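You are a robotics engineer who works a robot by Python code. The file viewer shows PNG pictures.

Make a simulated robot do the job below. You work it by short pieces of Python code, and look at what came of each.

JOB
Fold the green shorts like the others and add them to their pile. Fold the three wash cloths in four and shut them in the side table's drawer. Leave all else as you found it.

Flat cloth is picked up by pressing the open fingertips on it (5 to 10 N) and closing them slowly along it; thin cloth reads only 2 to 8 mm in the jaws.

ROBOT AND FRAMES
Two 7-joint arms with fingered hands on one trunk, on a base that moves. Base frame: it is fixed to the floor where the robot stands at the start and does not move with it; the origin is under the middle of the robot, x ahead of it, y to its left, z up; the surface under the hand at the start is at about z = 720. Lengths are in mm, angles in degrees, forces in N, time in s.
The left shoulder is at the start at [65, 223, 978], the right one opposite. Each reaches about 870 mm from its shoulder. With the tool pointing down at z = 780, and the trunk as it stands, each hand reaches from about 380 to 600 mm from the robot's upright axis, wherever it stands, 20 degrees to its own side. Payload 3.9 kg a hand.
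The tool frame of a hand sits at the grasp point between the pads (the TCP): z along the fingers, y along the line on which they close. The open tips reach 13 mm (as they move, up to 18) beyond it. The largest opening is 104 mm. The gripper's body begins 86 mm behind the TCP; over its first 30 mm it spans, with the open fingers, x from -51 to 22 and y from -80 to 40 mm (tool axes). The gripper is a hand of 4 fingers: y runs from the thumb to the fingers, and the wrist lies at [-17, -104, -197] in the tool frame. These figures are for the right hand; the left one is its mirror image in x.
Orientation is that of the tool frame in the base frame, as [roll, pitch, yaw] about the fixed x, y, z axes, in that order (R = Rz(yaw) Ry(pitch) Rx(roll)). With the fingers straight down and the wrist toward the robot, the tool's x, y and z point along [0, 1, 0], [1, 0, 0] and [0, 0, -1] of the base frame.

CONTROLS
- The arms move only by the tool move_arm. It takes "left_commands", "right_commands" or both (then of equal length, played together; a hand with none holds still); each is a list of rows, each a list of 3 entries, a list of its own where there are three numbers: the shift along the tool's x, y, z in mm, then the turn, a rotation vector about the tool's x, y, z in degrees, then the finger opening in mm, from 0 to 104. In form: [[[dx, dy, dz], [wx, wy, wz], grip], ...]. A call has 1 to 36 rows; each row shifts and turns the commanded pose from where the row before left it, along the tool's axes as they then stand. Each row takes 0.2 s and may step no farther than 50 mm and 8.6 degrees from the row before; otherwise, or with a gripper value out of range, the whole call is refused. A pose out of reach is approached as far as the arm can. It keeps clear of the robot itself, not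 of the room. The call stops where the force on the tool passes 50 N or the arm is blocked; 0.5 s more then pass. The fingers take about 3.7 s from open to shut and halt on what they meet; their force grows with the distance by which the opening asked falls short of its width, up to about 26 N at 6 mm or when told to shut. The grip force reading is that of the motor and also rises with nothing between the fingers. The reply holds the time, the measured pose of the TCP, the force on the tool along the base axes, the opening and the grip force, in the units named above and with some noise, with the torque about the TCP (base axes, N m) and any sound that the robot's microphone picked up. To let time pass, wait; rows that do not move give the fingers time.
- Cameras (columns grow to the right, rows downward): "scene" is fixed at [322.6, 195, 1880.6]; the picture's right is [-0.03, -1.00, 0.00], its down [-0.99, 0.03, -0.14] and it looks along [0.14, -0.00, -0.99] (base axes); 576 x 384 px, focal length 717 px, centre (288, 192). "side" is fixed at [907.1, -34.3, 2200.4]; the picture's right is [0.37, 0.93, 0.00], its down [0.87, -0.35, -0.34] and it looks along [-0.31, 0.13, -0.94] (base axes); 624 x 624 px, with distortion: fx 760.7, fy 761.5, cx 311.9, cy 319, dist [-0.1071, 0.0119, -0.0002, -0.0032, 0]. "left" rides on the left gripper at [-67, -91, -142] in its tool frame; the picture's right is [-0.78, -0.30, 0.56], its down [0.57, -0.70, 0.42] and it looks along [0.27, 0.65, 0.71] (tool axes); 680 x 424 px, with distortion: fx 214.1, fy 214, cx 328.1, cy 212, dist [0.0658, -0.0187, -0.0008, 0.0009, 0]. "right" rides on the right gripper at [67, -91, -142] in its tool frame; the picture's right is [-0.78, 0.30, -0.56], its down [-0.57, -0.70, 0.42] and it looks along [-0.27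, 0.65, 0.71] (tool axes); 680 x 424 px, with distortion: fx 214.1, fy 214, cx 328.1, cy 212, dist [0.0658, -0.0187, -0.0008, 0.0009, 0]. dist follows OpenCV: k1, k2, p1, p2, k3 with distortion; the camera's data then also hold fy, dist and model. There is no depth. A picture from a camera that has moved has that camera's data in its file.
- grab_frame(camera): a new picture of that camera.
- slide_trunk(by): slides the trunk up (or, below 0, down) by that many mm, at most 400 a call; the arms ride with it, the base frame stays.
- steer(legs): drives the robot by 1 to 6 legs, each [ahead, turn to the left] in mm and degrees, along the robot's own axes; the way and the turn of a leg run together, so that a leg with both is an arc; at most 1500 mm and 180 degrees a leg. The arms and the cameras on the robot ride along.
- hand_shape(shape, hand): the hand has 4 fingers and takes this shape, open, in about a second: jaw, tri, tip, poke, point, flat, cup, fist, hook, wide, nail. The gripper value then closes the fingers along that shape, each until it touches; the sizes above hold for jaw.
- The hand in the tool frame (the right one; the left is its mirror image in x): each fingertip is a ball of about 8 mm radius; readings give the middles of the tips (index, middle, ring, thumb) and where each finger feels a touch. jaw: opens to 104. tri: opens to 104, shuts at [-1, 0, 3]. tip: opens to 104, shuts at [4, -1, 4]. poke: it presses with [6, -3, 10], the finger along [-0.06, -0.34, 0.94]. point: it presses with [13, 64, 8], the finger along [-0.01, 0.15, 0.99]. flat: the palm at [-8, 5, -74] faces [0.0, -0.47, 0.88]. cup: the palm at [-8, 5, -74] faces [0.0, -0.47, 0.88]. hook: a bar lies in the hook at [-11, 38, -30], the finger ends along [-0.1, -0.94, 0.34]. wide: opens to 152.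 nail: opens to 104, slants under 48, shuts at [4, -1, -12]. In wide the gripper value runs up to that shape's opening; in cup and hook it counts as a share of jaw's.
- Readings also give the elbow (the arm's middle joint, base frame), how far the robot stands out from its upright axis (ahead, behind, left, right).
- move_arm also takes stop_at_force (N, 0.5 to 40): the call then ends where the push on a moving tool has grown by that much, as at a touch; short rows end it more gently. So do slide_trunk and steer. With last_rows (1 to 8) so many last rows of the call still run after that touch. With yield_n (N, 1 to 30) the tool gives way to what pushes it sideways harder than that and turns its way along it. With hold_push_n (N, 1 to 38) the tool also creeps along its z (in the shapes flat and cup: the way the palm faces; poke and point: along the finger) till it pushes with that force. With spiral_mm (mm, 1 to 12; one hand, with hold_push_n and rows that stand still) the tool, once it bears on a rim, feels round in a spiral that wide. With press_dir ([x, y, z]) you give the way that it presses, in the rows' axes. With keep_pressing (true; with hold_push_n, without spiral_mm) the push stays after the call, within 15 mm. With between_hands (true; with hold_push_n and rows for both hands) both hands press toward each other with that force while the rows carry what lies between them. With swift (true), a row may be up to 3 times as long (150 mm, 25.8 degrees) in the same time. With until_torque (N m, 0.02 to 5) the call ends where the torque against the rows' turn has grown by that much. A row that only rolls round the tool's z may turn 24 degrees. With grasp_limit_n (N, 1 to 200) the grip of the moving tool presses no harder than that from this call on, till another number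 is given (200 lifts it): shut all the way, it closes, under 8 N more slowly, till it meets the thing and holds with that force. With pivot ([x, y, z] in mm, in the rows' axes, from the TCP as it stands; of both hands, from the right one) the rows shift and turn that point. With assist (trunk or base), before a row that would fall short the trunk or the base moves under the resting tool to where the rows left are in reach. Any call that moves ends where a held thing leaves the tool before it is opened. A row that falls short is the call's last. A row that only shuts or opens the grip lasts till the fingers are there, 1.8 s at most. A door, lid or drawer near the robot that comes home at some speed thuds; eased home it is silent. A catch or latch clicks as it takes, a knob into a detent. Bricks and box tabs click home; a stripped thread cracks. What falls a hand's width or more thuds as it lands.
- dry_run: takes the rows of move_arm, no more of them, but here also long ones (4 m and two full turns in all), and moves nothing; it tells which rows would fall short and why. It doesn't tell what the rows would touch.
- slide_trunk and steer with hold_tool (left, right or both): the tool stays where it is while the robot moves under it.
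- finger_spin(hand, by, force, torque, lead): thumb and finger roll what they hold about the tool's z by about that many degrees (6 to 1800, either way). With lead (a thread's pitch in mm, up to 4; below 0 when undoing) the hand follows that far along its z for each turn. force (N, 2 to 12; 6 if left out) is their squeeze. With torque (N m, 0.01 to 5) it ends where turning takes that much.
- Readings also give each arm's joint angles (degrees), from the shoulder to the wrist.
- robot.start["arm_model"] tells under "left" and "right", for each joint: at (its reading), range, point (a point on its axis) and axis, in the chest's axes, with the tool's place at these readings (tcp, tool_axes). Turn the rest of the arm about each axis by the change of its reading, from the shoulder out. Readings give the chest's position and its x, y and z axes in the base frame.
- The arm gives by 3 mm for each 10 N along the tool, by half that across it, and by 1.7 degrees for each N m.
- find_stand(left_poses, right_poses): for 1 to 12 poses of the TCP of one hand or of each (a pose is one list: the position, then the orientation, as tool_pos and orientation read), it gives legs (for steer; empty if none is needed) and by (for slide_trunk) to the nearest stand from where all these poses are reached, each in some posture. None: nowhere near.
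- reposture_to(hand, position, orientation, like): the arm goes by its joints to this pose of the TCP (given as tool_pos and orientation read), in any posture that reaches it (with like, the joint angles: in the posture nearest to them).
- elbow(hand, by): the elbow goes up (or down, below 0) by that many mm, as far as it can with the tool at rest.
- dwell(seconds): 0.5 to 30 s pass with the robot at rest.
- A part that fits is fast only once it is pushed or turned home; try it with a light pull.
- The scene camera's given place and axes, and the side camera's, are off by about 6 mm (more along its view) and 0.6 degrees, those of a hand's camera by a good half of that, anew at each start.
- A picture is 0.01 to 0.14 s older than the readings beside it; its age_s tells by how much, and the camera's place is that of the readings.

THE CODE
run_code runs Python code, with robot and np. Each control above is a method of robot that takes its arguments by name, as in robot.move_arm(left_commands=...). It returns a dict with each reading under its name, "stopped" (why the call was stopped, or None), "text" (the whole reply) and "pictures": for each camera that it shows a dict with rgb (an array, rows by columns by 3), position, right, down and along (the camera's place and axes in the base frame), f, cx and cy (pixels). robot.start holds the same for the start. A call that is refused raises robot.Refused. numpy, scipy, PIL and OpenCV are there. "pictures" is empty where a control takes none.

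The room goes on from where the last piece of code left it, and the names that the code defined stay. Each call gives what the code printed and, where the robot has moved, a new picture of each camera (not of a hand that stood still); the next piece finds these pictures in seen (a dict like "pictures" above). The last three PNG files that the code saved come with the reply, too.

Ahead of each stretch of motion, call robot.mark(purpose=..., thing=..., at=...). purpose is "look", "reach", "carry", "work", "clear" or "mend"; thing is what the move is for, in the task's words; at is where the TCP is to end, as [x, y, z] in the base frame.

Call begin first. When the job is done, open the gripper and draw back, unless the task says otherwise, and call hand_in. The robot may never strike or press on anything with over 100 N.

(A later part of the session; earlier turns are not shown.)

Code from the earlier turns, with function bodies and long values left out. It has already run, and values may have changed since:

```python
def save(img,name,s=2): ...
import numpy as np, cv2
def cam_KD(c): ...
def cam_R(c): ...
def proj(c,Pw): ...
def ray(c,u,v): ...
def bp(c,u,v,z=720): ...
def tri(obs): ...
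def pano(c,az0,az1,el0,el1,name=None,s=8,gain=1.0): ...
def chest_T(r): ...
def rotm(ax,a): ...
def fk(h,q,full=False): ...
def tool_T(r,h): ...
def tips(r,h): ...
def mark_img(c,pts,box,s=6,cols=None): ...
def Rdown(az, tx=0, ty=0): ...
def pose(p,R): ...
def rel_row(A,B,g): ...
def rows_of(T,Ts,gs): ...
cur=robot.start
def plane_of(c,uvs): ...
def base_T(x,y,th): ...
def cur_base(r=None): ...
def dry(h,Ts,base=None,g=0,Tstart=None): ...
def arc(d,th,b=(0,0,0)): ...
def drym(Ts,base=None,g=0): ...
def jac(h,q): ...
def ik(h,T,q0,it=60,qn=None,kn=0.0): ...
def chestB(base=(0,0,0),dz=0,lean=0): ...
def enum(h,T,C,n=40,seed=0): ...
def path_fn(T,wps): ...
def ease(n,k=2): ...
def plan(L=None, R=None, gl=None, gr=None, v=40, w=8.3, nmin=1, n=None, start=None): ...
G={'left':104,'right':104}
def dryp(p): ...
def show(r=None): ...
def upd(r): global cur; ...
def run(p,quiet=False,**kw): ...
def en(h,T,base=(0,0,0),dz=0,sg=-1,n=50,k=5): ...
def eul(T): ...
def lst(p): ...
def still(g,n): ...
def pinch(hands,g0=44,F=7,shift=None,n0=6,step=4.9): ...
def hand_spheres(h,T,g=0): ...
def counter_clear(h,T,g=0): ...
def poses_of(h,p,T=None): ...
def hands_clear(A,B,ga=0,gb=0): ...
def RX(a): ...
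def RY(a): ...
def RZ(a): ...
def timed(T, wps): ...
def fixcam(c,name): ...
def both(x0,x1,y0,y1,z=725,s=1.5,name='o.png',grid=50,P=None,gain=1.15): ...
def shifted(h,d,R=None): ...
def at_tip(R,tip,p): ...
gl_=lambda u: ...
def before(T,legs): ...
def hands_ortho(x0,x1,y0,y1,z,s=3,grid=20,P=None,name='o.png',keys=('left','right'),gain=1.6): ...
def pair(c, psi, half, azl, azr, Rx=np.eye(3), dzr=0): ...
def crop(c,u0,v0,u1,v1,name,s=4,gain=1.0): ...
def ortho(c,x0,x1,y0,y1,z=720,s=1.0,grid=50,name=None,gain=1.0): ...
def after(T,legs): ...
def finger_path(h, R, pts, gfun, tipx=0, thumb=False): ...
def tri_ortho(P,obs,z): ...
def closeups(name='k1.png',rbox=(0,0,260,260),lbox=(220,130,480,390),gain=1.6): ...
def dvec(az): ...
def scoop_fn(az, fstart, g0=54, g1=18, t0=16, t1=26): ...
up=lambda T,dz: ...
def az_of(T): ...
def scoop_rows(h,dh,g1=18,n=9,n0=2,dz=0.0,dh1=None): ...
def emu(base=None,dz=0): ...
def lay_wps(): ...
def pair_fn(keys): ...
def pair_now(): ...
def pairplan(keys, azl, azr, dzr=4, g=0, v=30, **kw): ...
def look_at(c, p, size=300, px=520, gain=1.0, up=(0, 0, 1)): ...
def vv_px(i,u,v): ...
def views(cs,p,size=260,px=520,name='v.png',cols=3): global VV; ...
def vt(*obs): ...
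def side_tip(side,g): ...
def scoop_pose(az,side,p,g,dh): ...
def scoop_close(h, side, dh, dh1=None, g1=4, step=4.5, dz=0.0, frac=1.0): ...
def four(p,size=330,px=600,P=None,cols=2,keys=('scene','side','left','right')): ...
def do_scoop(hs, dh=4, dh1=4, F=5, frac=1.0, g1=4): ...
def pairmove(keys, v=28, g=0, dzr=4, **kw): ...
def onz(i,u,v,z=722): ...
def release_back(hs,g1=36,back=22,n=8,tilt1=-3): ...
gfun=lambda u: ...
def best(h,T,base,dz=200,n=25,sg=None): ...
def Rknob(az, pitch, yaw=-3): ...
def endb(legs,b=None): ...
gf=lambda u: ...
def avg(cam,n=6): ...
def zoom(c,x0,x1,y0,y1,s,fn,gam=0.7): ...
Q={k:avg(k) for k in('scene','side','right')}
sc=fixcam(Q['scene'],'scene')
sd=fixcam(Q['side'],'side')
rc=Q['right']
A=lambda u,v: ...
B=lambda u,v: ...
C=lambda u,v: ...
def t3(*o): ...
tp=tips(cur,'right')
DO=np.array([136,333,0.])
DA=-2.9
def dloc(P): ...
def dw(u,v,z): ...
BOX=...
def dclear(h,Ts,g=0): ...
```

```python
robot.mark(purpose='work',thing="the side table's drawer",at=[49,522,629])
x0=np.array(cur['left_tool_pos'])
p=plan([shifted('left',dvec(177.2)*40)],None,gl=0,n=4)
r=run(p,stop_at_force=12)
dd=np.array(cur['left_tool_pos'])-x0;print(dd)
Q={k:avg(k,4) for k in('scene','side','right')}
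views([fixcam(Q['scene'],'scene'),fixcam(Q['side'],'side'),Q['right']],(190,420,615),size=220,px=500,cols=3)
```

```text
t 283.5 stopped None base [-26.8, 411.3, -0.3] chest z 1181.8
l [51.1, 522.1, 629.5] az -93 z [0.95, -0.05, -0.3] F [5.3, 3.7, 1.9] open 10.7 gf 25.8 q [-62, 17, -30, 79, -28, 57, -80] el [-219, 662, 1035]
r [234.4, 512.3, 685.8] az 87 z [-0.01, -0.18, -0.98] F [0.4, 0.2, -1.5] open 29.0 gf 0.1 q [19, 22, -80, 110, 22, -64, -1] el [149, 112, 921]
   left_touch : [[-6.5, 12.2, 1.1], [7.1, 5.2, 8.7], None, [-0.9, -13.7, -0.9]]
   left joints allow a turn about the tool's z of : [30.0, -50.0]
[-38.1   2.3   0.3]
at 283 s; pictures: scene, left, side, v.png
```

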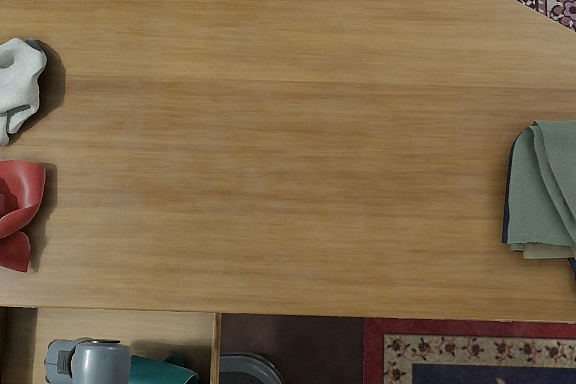

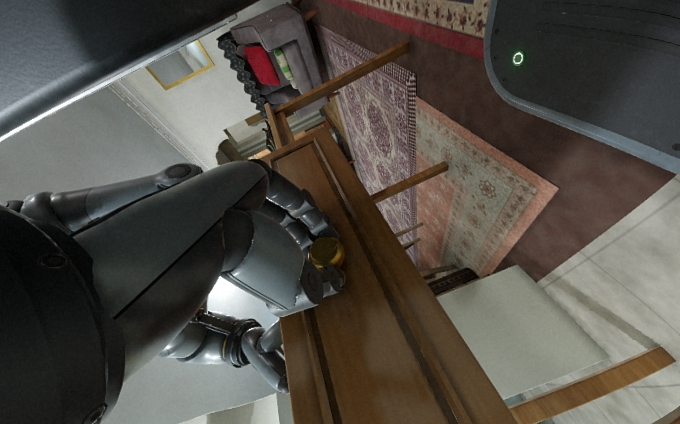

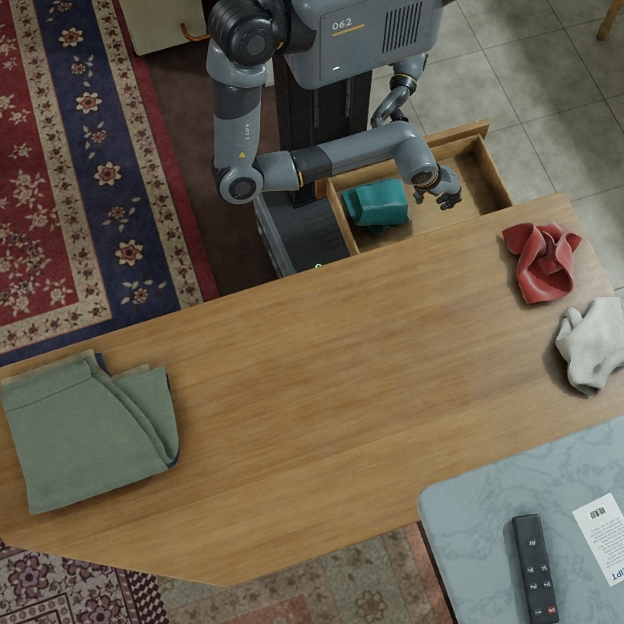

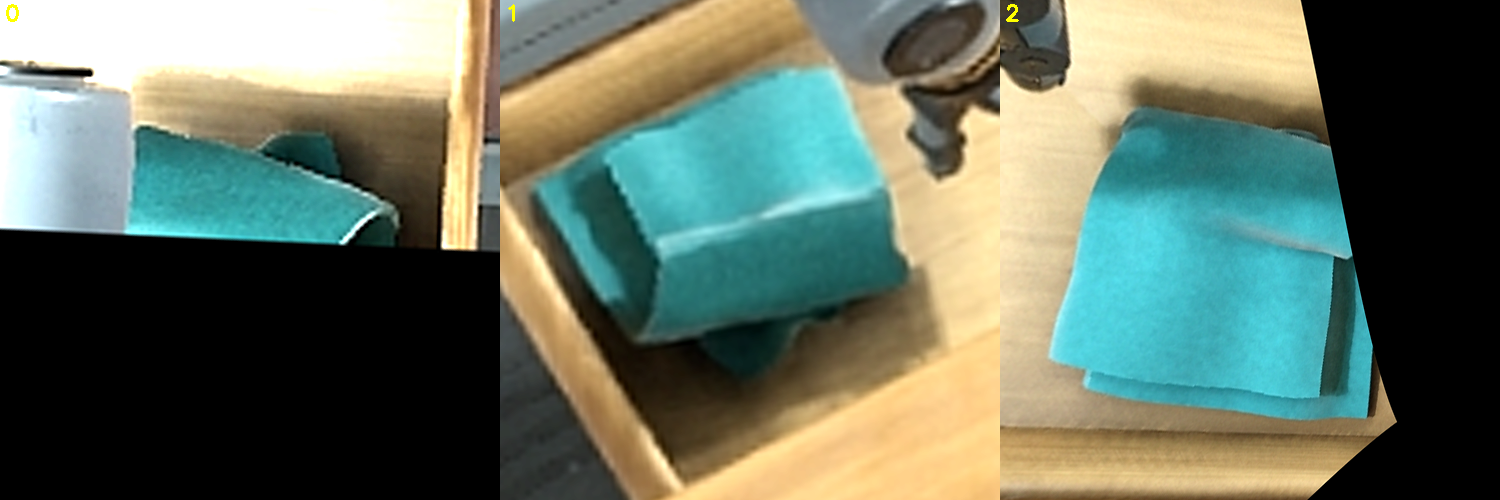

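```python
DO=DO+np.array([dd[0],dd[1],0]);BOX['top']=([216,-900,692],[800,460,723])
sc=fixcam(Q['scene'],'scene');sd=fixcam(Q['side'],'side')
print(vt((0,322,135),(1,750,378)),vt((0,258,150),(1,803,325)),vt((1,908,285),(2,1140,108)),vt((0,398,212),(1,640,340)))
def spread_pose(th,g,dh,az=87,ty=0):
    return scoop_pose(az,'t',th,g,dh)@pose((0,0,0),rotm([0,1,0],np.radians(ty)))
A0=spread_pose((232,394,616),48,5.5);A1=spread_pose((234,368,613),92,5.5)
print(dclear('right',[A0,up(A0,40)],48),dclear('right',[A1,up(A1,40)],92))
p=plan(None,[pose((234,455,690),Rdown(87,2)),up(A0,45),A0],gr=48,v=22)
print(dryp(p),dclear('right',poses_of('right',p),48))
print(dryp(plan(None,[up(A0,45),A0,A1,up(A1,60)],gr=48)))
```

```text
(array([240.4, 388.4, 608.5]), array([0.7, 0.7])) (array([234.9, 417.1, 618.4]), array([1.3, 1.3])) (array([247.2, 466.7, 626.3]), array([1.5, 1.5])) (array([209.6, 351.8, 632.9]), array([0.6, 0.6]))
{'top': 33, 'rwall': 31, 'lwall': 218, 'front': 87, 'panel': 73} {'top': 30, 'rwall': 24, 'lwall': 207, 'front': 90, 'panel': 77}
(8, 'every row is in reach') {'top': 33, 'rwall': 31, 'lwall': 143, 'front': 87, 'panel': 73}
(7, 'every row is in reach')
at 283 s; pictures: scene, side
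```

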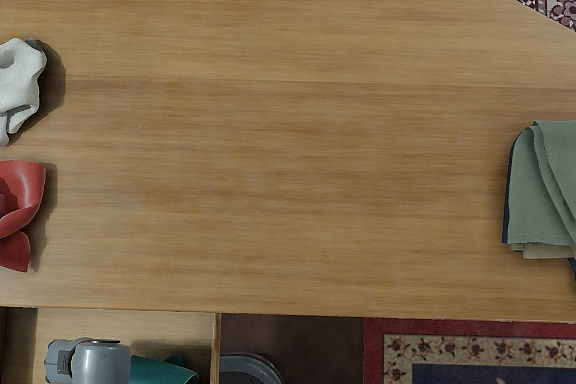

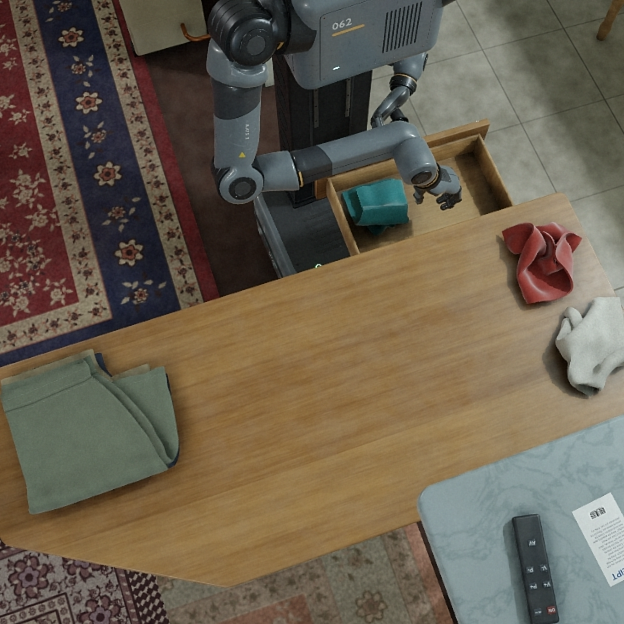

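```python
A0=spread_pose((234,395,620),48,5.5)
p=plan(None,[pose((236,458,688),Rdown(87,2)),up(A0,42),A0],gr=48,v=22)
robot.mark(purpose='mend',thing='teal wash cloth',at=lst(A0[:3,3]))
r=run(p,quiet=True)
r=run({'right_commands':still(48,4)},hold_push_n=3)
print(tips(cur,'right'),r.get('right_touch'))
Q={k:avg(k,3) for k in('scene','side','right')}
views([fixcam(Q['side'],'side'),Q['right']],(200,410,615),size=200,px=650,cols=2)
```

```text
t 287.3 stopped None base [-26.8, 411.3, -0.3] chest z 1181.8
l [50.8, 522.1, 629.5] az -93 z [0.95, -0.05, -0.3] F [4.4, 3.8, 2.2] open 10.7 gf 25.6 q [-62, 17, -30, 79, -28, 57, -80] el [-219, 662, 1035]
r [236.2, 428.2, 624.1] az 87 z [0.01, 0.1, -0.99] F [0.9, 0.4, 1.4] open 47.7 gf 0.0 q [12, 42, -78, 110, 34, -30, -19] el [109, 18, 954]
   left_mean force : [4.58, 3.92, 2.17]
   left_touch : [[-7.0, 13.3, 0.0], [6.1, 5.7, 9.1], None, [-1.2, -14.4, -1.1]]
   right_mean force : [0.99, 0.45, 1.42]
   right joints allow a turn about the tool's z of : [60.0, -250.0]
[[228.4 460.6 623.2]
 [248.6 460.4 623.8]
 [270.  458.9 626.3]
 [234.7 394.8 618.7]] None
at 287 s; pictures: scene, right, side, v.png
```

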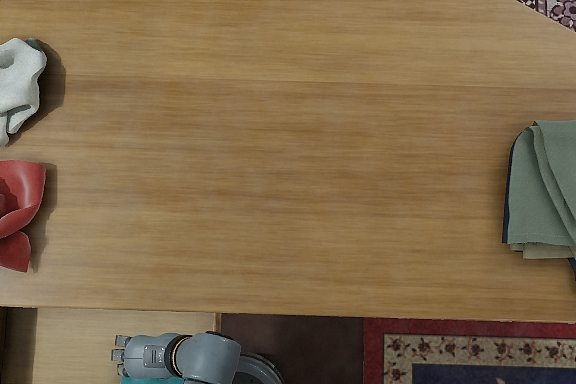

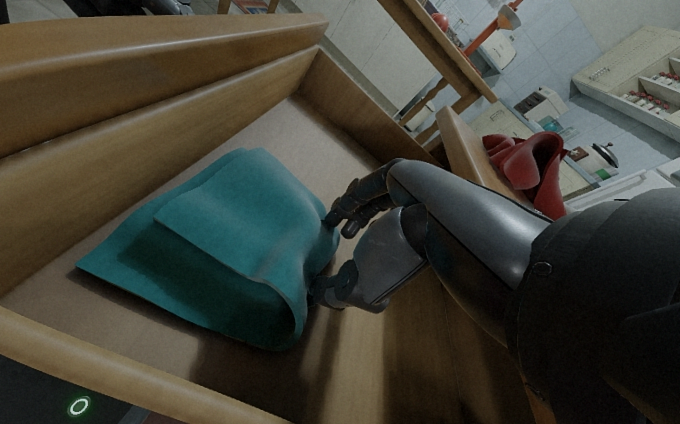

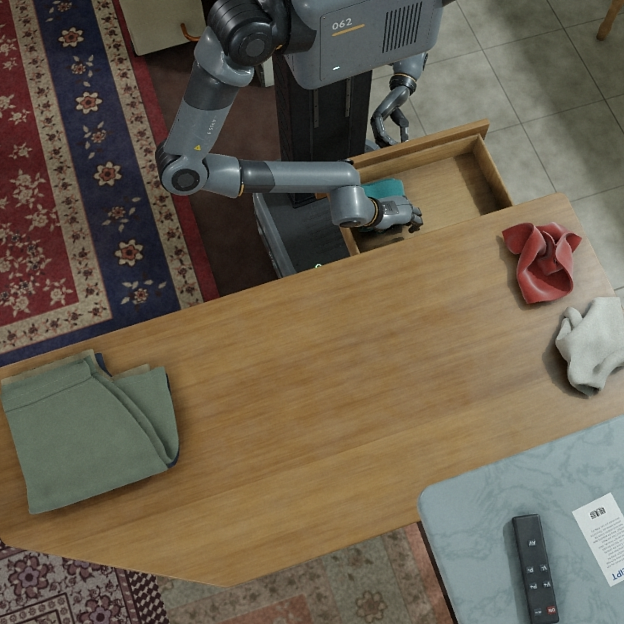

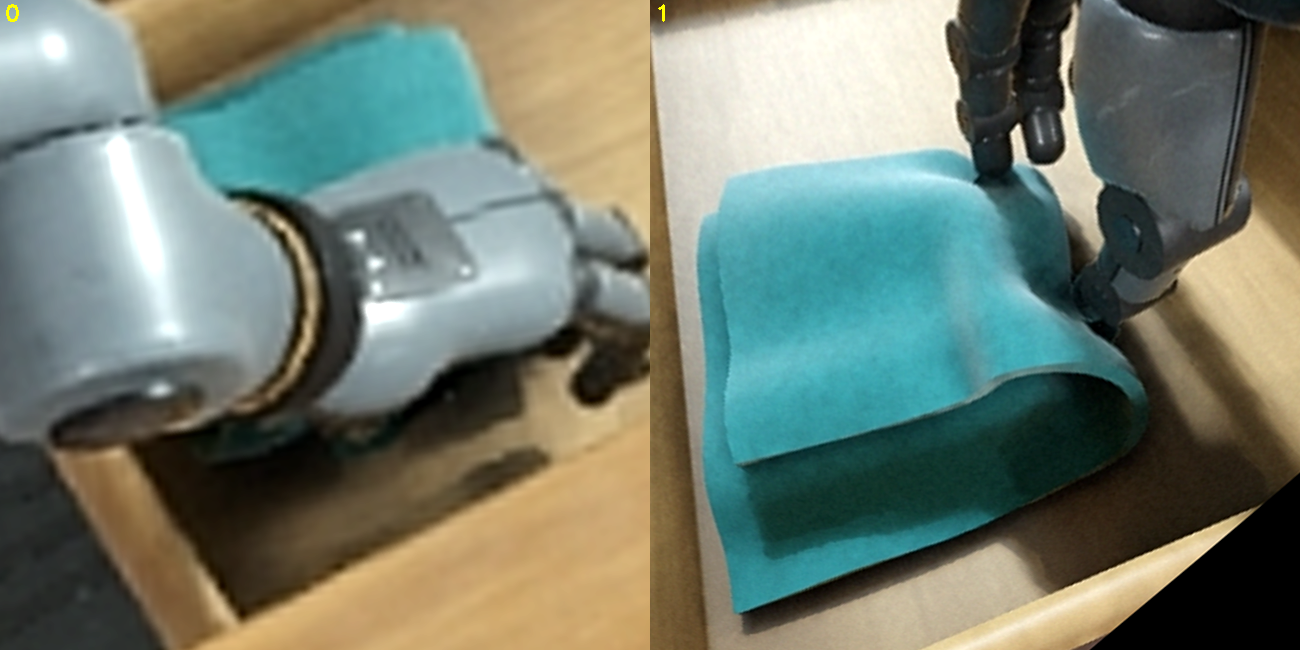

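```python
T=tool_T(cur,'right');th=T[:3,3]+T[:3,:3]@side_tip('t',48)
Ts=[spread_pose(th+[0,0,-3.5],48,8.5)];gs=[48]
n=9
for i in range(n):
    u=(i+1)/n;g=48+42*u
    Ts.append(spread_pose(th+[2*u,-27*u,-3.5],g,8.5));gs.append(g)
r=run({'right_commands':rows_of(T,Ts,gs)+still(90,1)},hold_push_n=3)
print(tips(cur,'right'),r.get('right_touch'))
Q={k:avg(k,3) for k in('side','right')}
views([fixcam(Q['side'],'side'),Q['right']],(200,410,615),size=200,px=650,cols=2)
```

```text
t 290.1 stopped None base [-26.8, 411.3, -0.3] chest z 1181.8
l [50.7, 522.1, 629.5] az -93 z [0.95, -0.05, -0.3] F [4.3, 4.0, 2.1] open 10.7 gf 26.4 q [-62, 17, -30, 79, -28, 57, -80] el [-219, 662, 1035]
r [239.1, 421.6, 620.1] az 87 z [0.01, 0.1, -1.0] F [0.3, 0.0, 2.0] open 90.1 gf 0.0 q [12, 42, -78, 110, 34, -30, -19] el [111, 16, 956]
   left_touch : [[-6.9, 13.0, 1.7], [7.0, 5.6, 9.3], None, [-0.7, -13.6, -1.2]]
   right joints allow a turn about the tool's z of : [60.0, -250.0]
[[229.9 473.  621. ]
 [252.6 472.8 620.9]
 [275.6 473.1 624.5]
 [236.1 363.9 612.8]] None
at 290 s; pictures: scene, right, side, v.png
```

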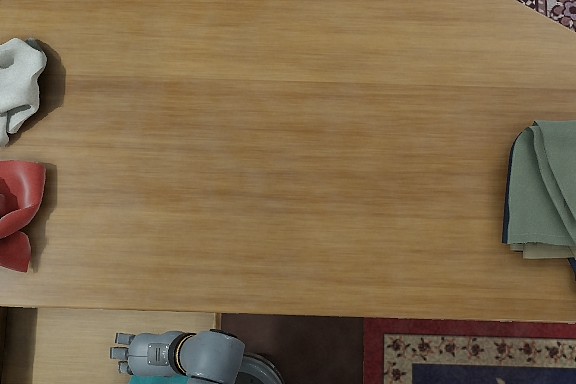

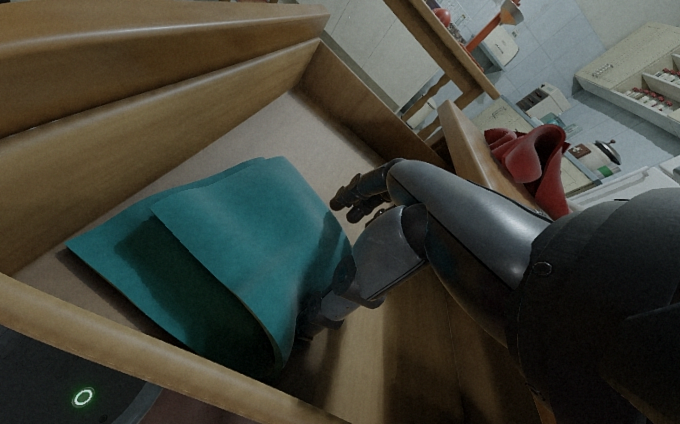

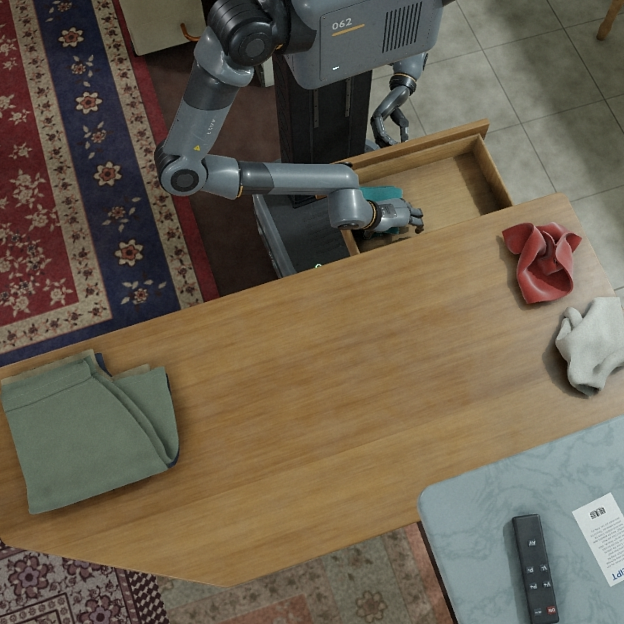

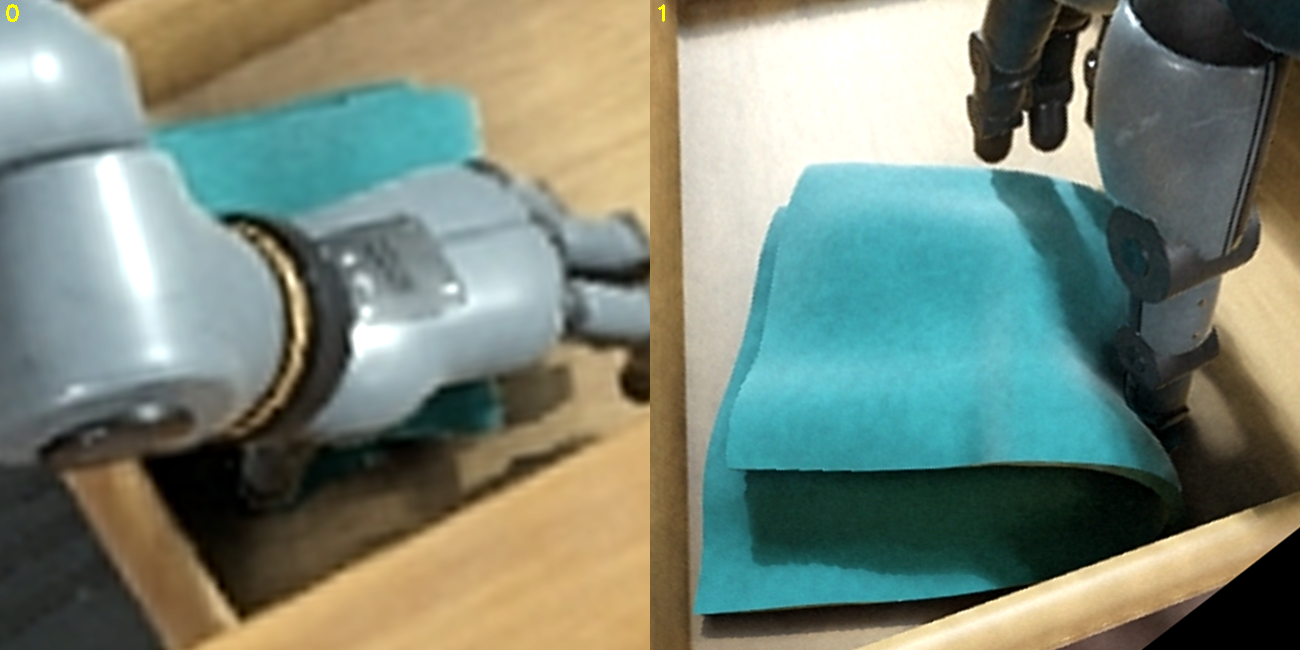

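```python
T=tool_T(cur,'right')
p=plan(None,[pose(T[:3,3]+[6,2,20],T[:3,:3]),pose((240,470,700),Rdown(87,5))],gr=lambda u:90-50*u,v=22)
print(dryp(p),dclear('right',poses_of('right',p),70))
r=run(p)
Q={k:avg(k,4) for k in('scene','side','right')}
views([fixcam(Q['scene'],'scene'),fixcam(Q['side'],'side'),Q['right']],(190,405,615),size=220,px=600,cols=3)
```

```text
(6, 'every row is in reach') {'top': 23, 'rwall': 28, 'lwall': 172, 'front': 100, 'panel': 86}
t 291.8 stopped None base [-26.8, 411.3, -0.3] chest z 1181.8
l [50.6, 522.1, 629.5] az -93 z [0.95, -0.05, -0.3] F [4.1, 4.1, 2.2] open 10.7 gf 25.9 q [-62, 17, -30, 79, -28, 57, -80] el [-219, 662, 1035]
r [239.9, 470.1, 699.6] az 87 z [-0.0, -0.09, -1.0] F [0.2, -0.2, -0.7] open 41.6 gf 3.0 q [17, 34, -77, 119, 26, -57, -5] el [138, 56, 939]
   left_touch : [[-6.9, 12.4, 0.6], [6.9, 5.5, 9.7], None, [-0.8, -14.2, -1.3]]
   right joints allow a turn about the tool's z of : [110.0, -220.0]
at 292 s; pictures: scene, right, side, v.png
```

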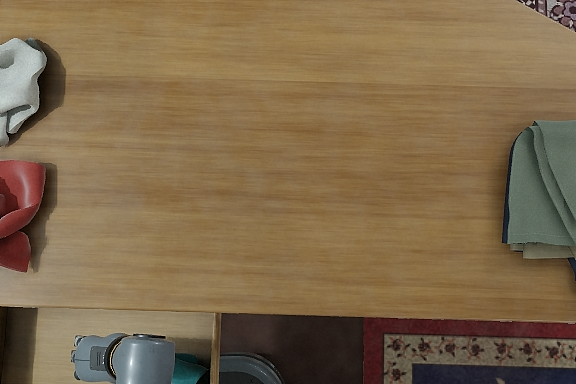

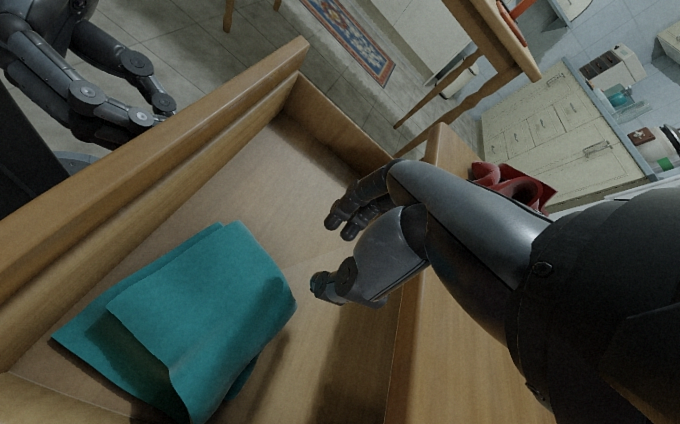

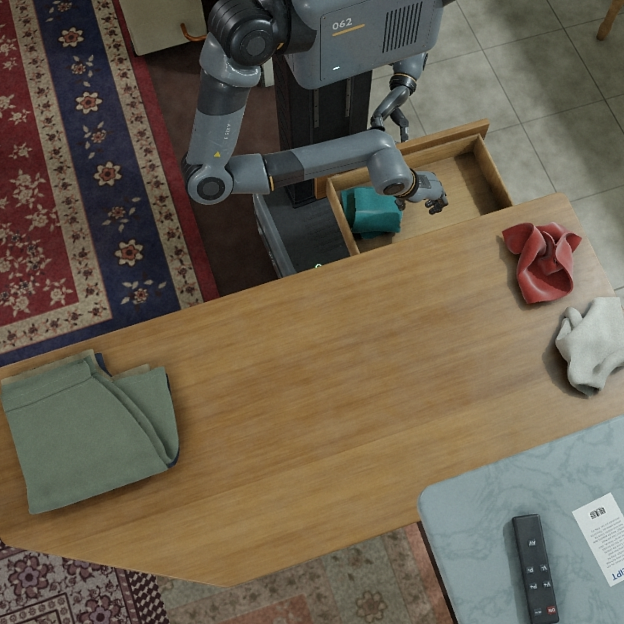

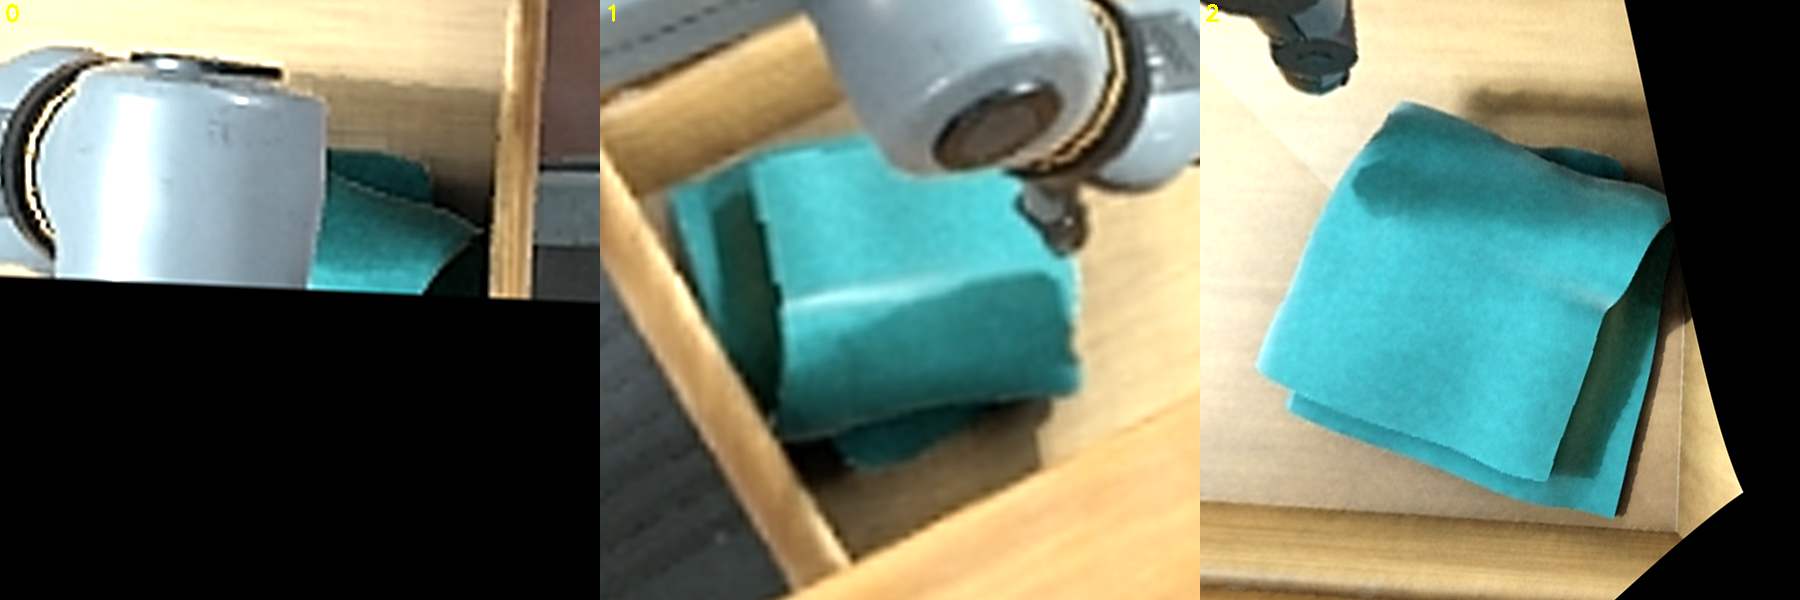

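```python
print('centre',vt((1,1078,388),(2,1403,102)),'M1',vt((0,428,162),(1,862,468),(2,1617,160)),'M2',vt((0,480,230),(1,775,440)))
print('near fold',onz(2,1260,365,632),'top corner',vt((1,750,160),(2,1550,480)),'low',vt((1,672,185),(2,1617,515)),'cross',vt((1,985,405),(2,1540,147)))
for az,ty,y in[(-10,0,402),(-10,8,402),(-10,-8,402),(-8,8,400)]:
    Ts=[]
    for g,x in((50,263),(30,244),(12,222)):
        S=scoop_pose(az,'f',(x,y+(263-x)*0.17,608),g,10);S=S@pose((0,0,0),rotm([0,1,0],np.radians(ty)));Ts.append(S)
        print(az,ty,g,np.round(S[:3,3]),np.round(S[:3,2],2),dclear('right',[S,up(S,40),up(S,80)],g))
    print(dryp(plan(None,[up(Ts[0],80)]+Ts+[up(Ts[-1],130)],gr=40)))
```

```text
centre (array([260.1, 438.2, 627.5]), array([1.2, 1.2])) M1 (array([241.4, 359. , 613.4]), array([0.8, 1.8, 2.6])) M2 (array([216.6, 337.1, 618.1]), array([1.5, 1.5]))
near fold [166.4 486.4 632. ] top corner (array([126.9, 384.9, 640.5]), array([4.6, 4.6])) low (array([109.4, 360.8, 615.8]), array([5., 5.])) cross (array([246. , 397.4, 628.5]), array([7.6, 7.6]))
-10 0 50 [231. 408. 616.] [-0.1  0.  -1. ] {'top': 24, 'rwall': 25, 'lwall': 219, 'front': 78, 'panel': 72}
-10 0 30 [222. 409. 616.] [-0.2  0.  -1. ] {'top': 37, 'rwall': 27, 'lwall': 221, 'front': 76, 'panel': 73}
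-10 0 12 [210. 411. 616.] [-0.3  0.1 -1. ] {'top': 42, 'rwall': 26, 'lwall': 224, 'front': 73, 'panel': 76}
(27, 'every row is in reach')
-10 8 50 [231. 408. 616.] [-0.1  0.2 -1. ] {'top': 25, 'rwall': 17, 'lwall': 241, 'front': 77, 'panel': 68}
-10 8 30 [222. 409. 616.] [-0.1  0.2 -1. ] {'top': 38, 'rwall': 17, 'lwall': 243, 'front': 74, 'panel': 69}
-10 8 12 [210. 411. 616.] [-0.3  0.2 -0.9] {'top': 44, 'rwall': 15, 'lwall': 246, 'front': 73, 'panel': 75}
(30, 'every row is in reach')
-10 -8 50 [231. 408. 616.] [-0.1 -0.1 -1. ] {'top': 24, 'rwall': 31, 'lwall': 197, 'front': 78, 'panel': 75}
-10 -8 30 [222. 409. 616.] [-0.2 -0.1 -1. ] {'top': 37, 'rwall': 32, 'lwall': 199, 'front': 77, 'panel': 76}
-10 -8 12 [210. 411. 616.] [-0.3 -0.1 -0.9] {'top': 40, 'rwall': 34, 'lwall': 202, 'front': 74, 'panel': 77}
(27, 'every row is in reach')
-8 8 50 [231. 404. 616.] [-0.1  0.2 -1. ] {'top': 25, 'rwall': 15, 'lwall': 246, 'front': 77, 'panel': 69}
-8 8 30 [222. 406. 616.] [-0.2  0.2 -1. ] {'top': 38, 'rwall': 15, 'lwall': 247, 'front': 74, 'panel': 70}
-8 8 12 [210. 409. 616.] [-0.3  0.2 -0.9] {'top': 43, 'rwall': 15, 'lwall': 249, 'front': 73, 'panel': 75}
(27, 'every row is in reach')
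at 292 s; pictures: scene, side
```

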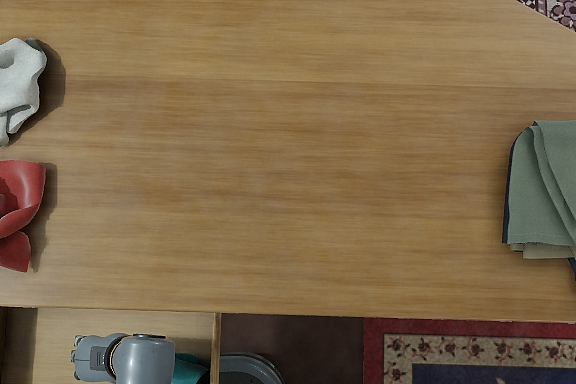

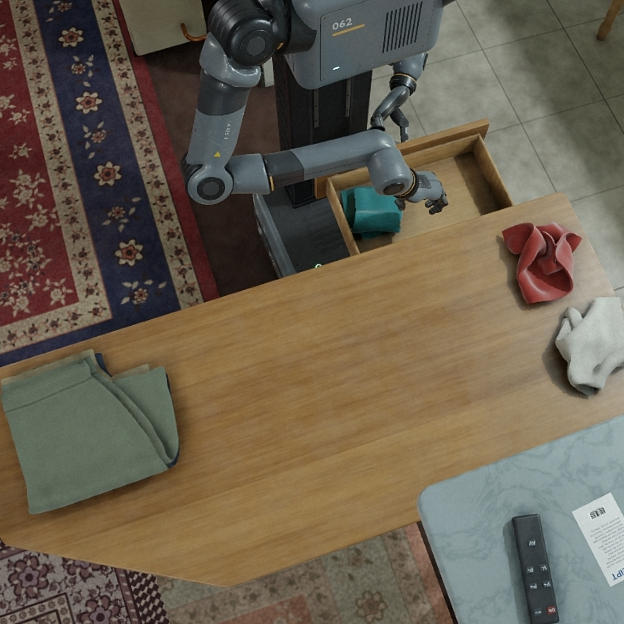

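```python
def RYt(ty): return pose((0,0,0),rotm([0,1,0],np.radians(ty)))
S0=scoop_pose(-17,'f',(262,392,613),50,10)@RYt(-4)
W=[pose((236,440,700),Rdown(35,6)),up(S0,62),S0]
p=plan(None,W,gr=50,v=22)
print(dryp(p),dclear('right',poses_of('right',p),50),min(hands_clear(tool_T(cur,'left'),T,10,50) for T in poses_of('right',p)))
robot.mark(purpose='mend',thing='teal wash cloth',at=lst(S0[:3,3]))
r=run(p,quiet=True)
r=run({'right_commands':still(50,4)},hold_push_n=4)
print(tips(cur,'right'),r.get('right_touch'))
Q={k:avg(k,3) for k in('scene','side','right')}
views([fixcam(Q['side'],'side'),Q['right']],(200,405,615),size=220,px=650,cols=2)
```

```text
(32, 'every row is in reach') {'top': 13, 'rwall': 16, 'lwall': 179, 'front': 79, 'panel': 78} 135.39410012916514
t 299.6 stopped None base [-26.8, 411.3, -0.3] chest z 1181.9
l [50.4, 521.9, 629.5] az -93 z [0.95, -0.05, -0.3] F [3.9, 3.5, 2.1] open 10.7 gf 26.1 q [-62, 17, -30, 79, -28, 57, -80] el [-219, 662, 1035]
r [231.2, 402.6, 620.7] az -17 z [-0.14, -0.03, -0.99] F [-0.2, 0.3, 3.8] open 49.9 gf 0.1 q [-20, 12, -63, 96, -43, -75, 83] el [-51, 160, 906]
   left_mean force : [3.9, 3.54, 2.26]
   left_touch : [[-6.9, 13.7, 1.2], [6.8, 4.2, 9.9], None, [-1.8, -13.7, -0.9]]
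   right_mean force : [0.15, 0.22, 3.71]
   right joints allow a turn about the tool's z of : [30.0, -120.0]
[[265.2 403.6 612. ]
 [259.  382.7 612.7]
 [253.7 362.4 617.5]
 [198.3 412.9 622.5]] None
at 300 s; pictures: scene, right, side, v.png
```

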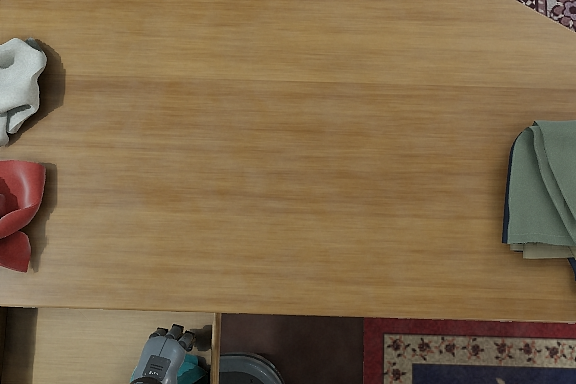

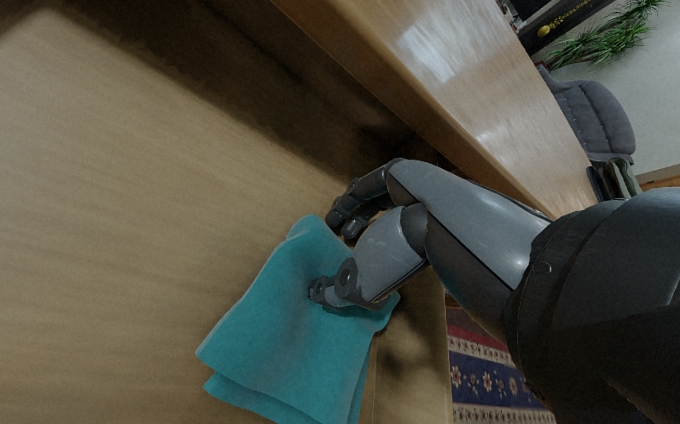

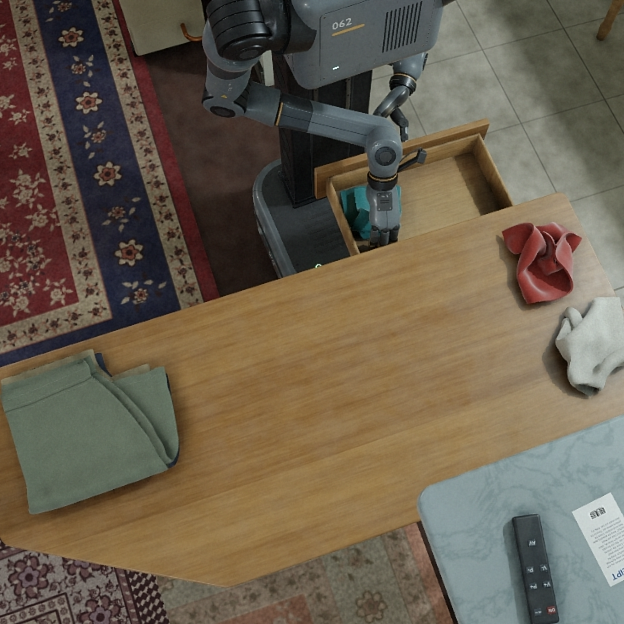

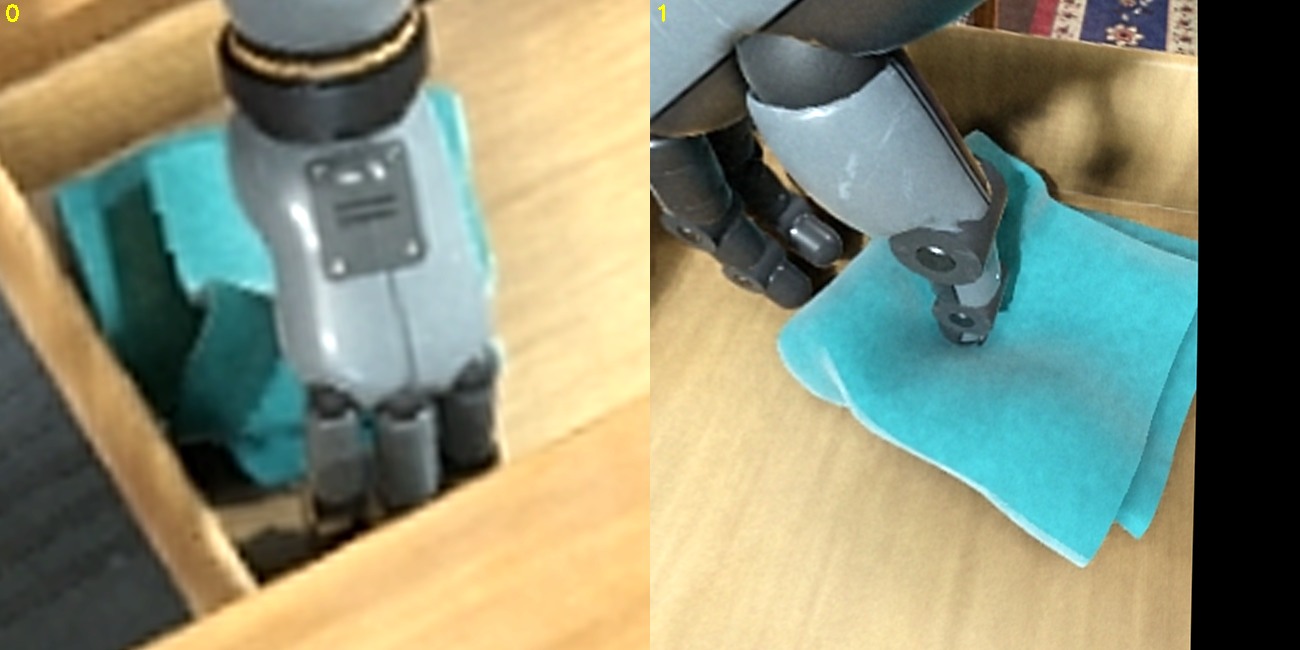

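```python
def scoop_gen(h,dh,g1=13,n=8,ty=0,dh1=None):
    # inner thumb stays, outer fingers slide in along the surface
    T=tool_T(cur,h);g0=G[h];az=az_of(T@RYt(-ty));th=T[:3,3]+T[:3,:3]@side_tip('t',g0)
    Ts=[];gs=[];dh1=dh if dh1 is None else dh1
    for i in range(n+1):
        u=i/n;g=g0+(g1-g0)*u;D=g+17;t=np.degrees(np.arcsin((dh+(dh1-dh)*u)/D))-np.degrees(1.5/D)
        Ts.append(at_tip(Rdown(az,t)@rotm([0,1,0],np.radians(ty)),side_tip('t',g),th));gs.append(g)
    return rows_of(T,Ts,gs)+still(0,3)
r=run({'right_commands':scoop_gen('right',13.5,g1=15,n=8,ty=-4,dh1=12.5)},hold_push_n=4)
print(tips(cur,'right'),r.get('right_touch'))
if cur['right_grip_force']>18:
    T=tool_T(cur,'right')
    W=[pose(T[:3,3]+[-8,8,50],Rdown(-15,18)),pose((195,440,725),Rdown(0,15)),pose((200,440,765),Rdown(40,15))]
    p=plan(None,W,gr=0,v=24);print(dryp(p),dclear('right',poses_of('right',p),10))
    if 'every' in dryp(p)[1]: r=run(p)
Q={k:avg(k,3) for k in('scene','side','right')}
views([fixcam(Q['side'],'side'),Q['right']],np.array(cur['right_tool_pos'])-[0,0,55],size=220,px=650,cols=2)
```

```text
t 302.6 stopped None base [-26.8, 411.3, -0.3] chest z 1182.0
l [50.1, 521.9, 629.5] az -93 z [0.95, -0.05, -0.3] F [3.3, 3.6, 2.3] open 10.7 gf 26.3 q [-62, 17, -30, 79, -28, 57, -80] el [-219, 662, 1035]
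r [215.4, 406.7, 620.4] az -17 z [-0.35, 0.03, -0.94] F [1.5, 0.4, 4.2] open 12.3 gf 25.9 q [-21, 9, -59, 99, -30, -80, 73] el [-51, 174, 905]
   left_mean force : [3.31, 3.59, 2.28]
   left_touch : [[-6.2, 12.4, 0.4], [7.3, 5.0, 9.1], None, [-0.7, -14.1, -1.0]]
   right_mean force : [1.38, 0.5, 3.7]
   right joints allow a turn about the tool's z of : [20.0, -280.0]
[[228.6 411.4 612.2]
 [224.5 391.9 612.5]
 [216.5 374.6 619.3]
 [205.5 410.  623. ]] None
(15, 'every row is in reach') {'top': 35, 'rwall': 23, 'lwall': 226, 'front': 81, 'panel': 82}
t 306.1 stopped None base [-26.8, 411.3, -0.3] chest z 1181.5
l [50.0, 521.8, 629.5] az -93 z [0.95, -0.05, -0.3] F [3.4, 3.4, 2.3] open 10.9 gf 26.3 q [-62, 17, -30, 79, -28, 57, -80] el [-219, 662, 1035]
r [199.0, 440.3, 763.8] az 40 z [-0.2, -0.17, -0.97] F [0.0, 0.3, -1.5] open 6.6 gf 26.1 q [-9, 22, -72, 130, -12, -87, 29] el [4, 105, 905]
   left_touch : [[-7.6, 13.3, 1.2], [7.0, 4.9, 9.3], None, [-0.8, -14.4, -1.3]]
   right joints allow a turn about the tool's z of : [70.0, -260.0]
at 307 s; pictures: scene, right, side, v.png
```

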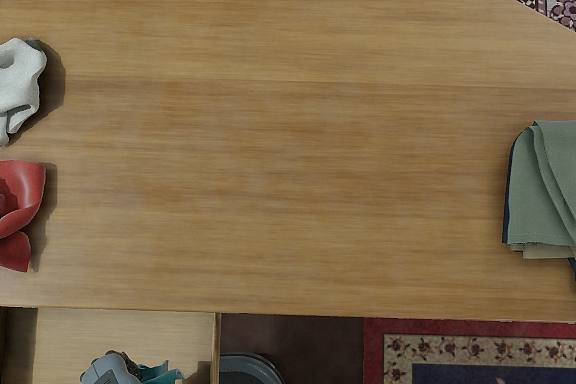

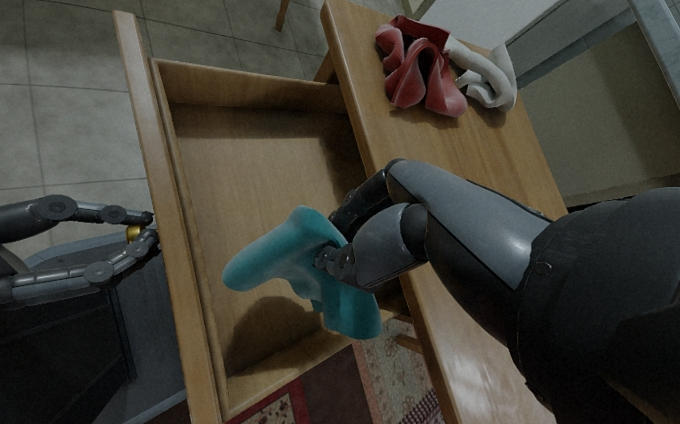

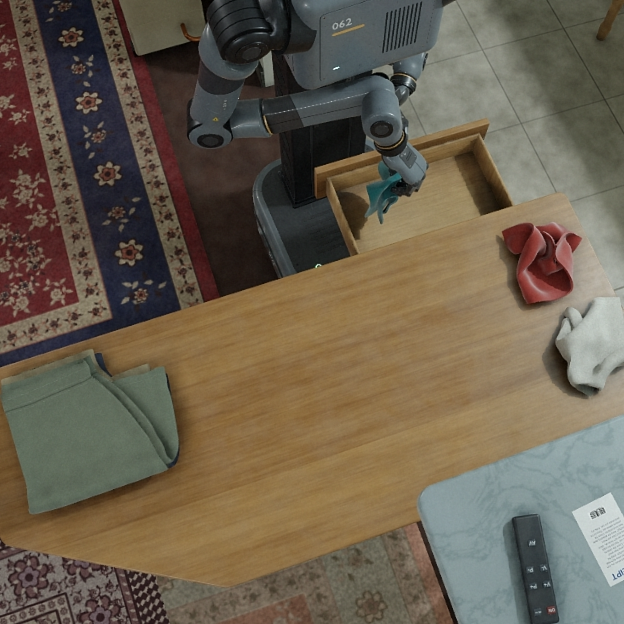

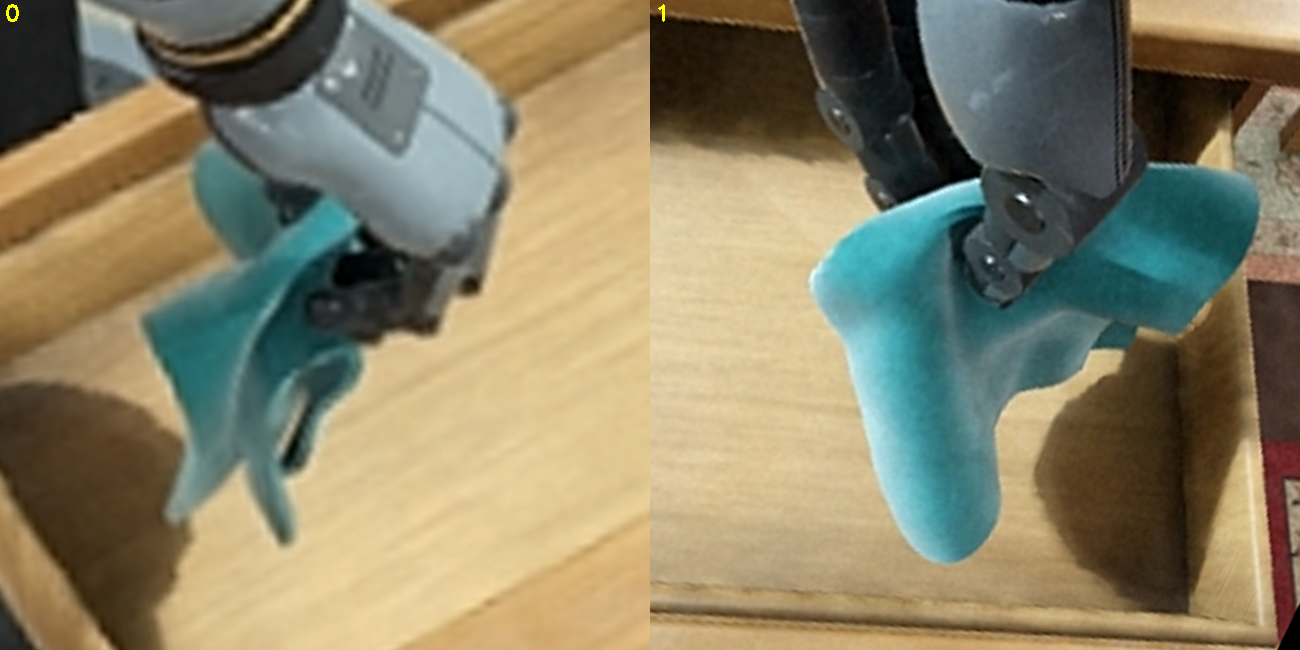

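```python
Q={k:avg(k,8) for k in('scene','side','right')}
zoom(Q['scene'],100,200,335,384,12,'a.png');zoom(Q['side'],352,432,150,235,13,'b.png');zoom(Q['right'],205,405,185,355,6,'c.png')
```

```text
at 307 s; pictures: a.png, b.png, c.png
```

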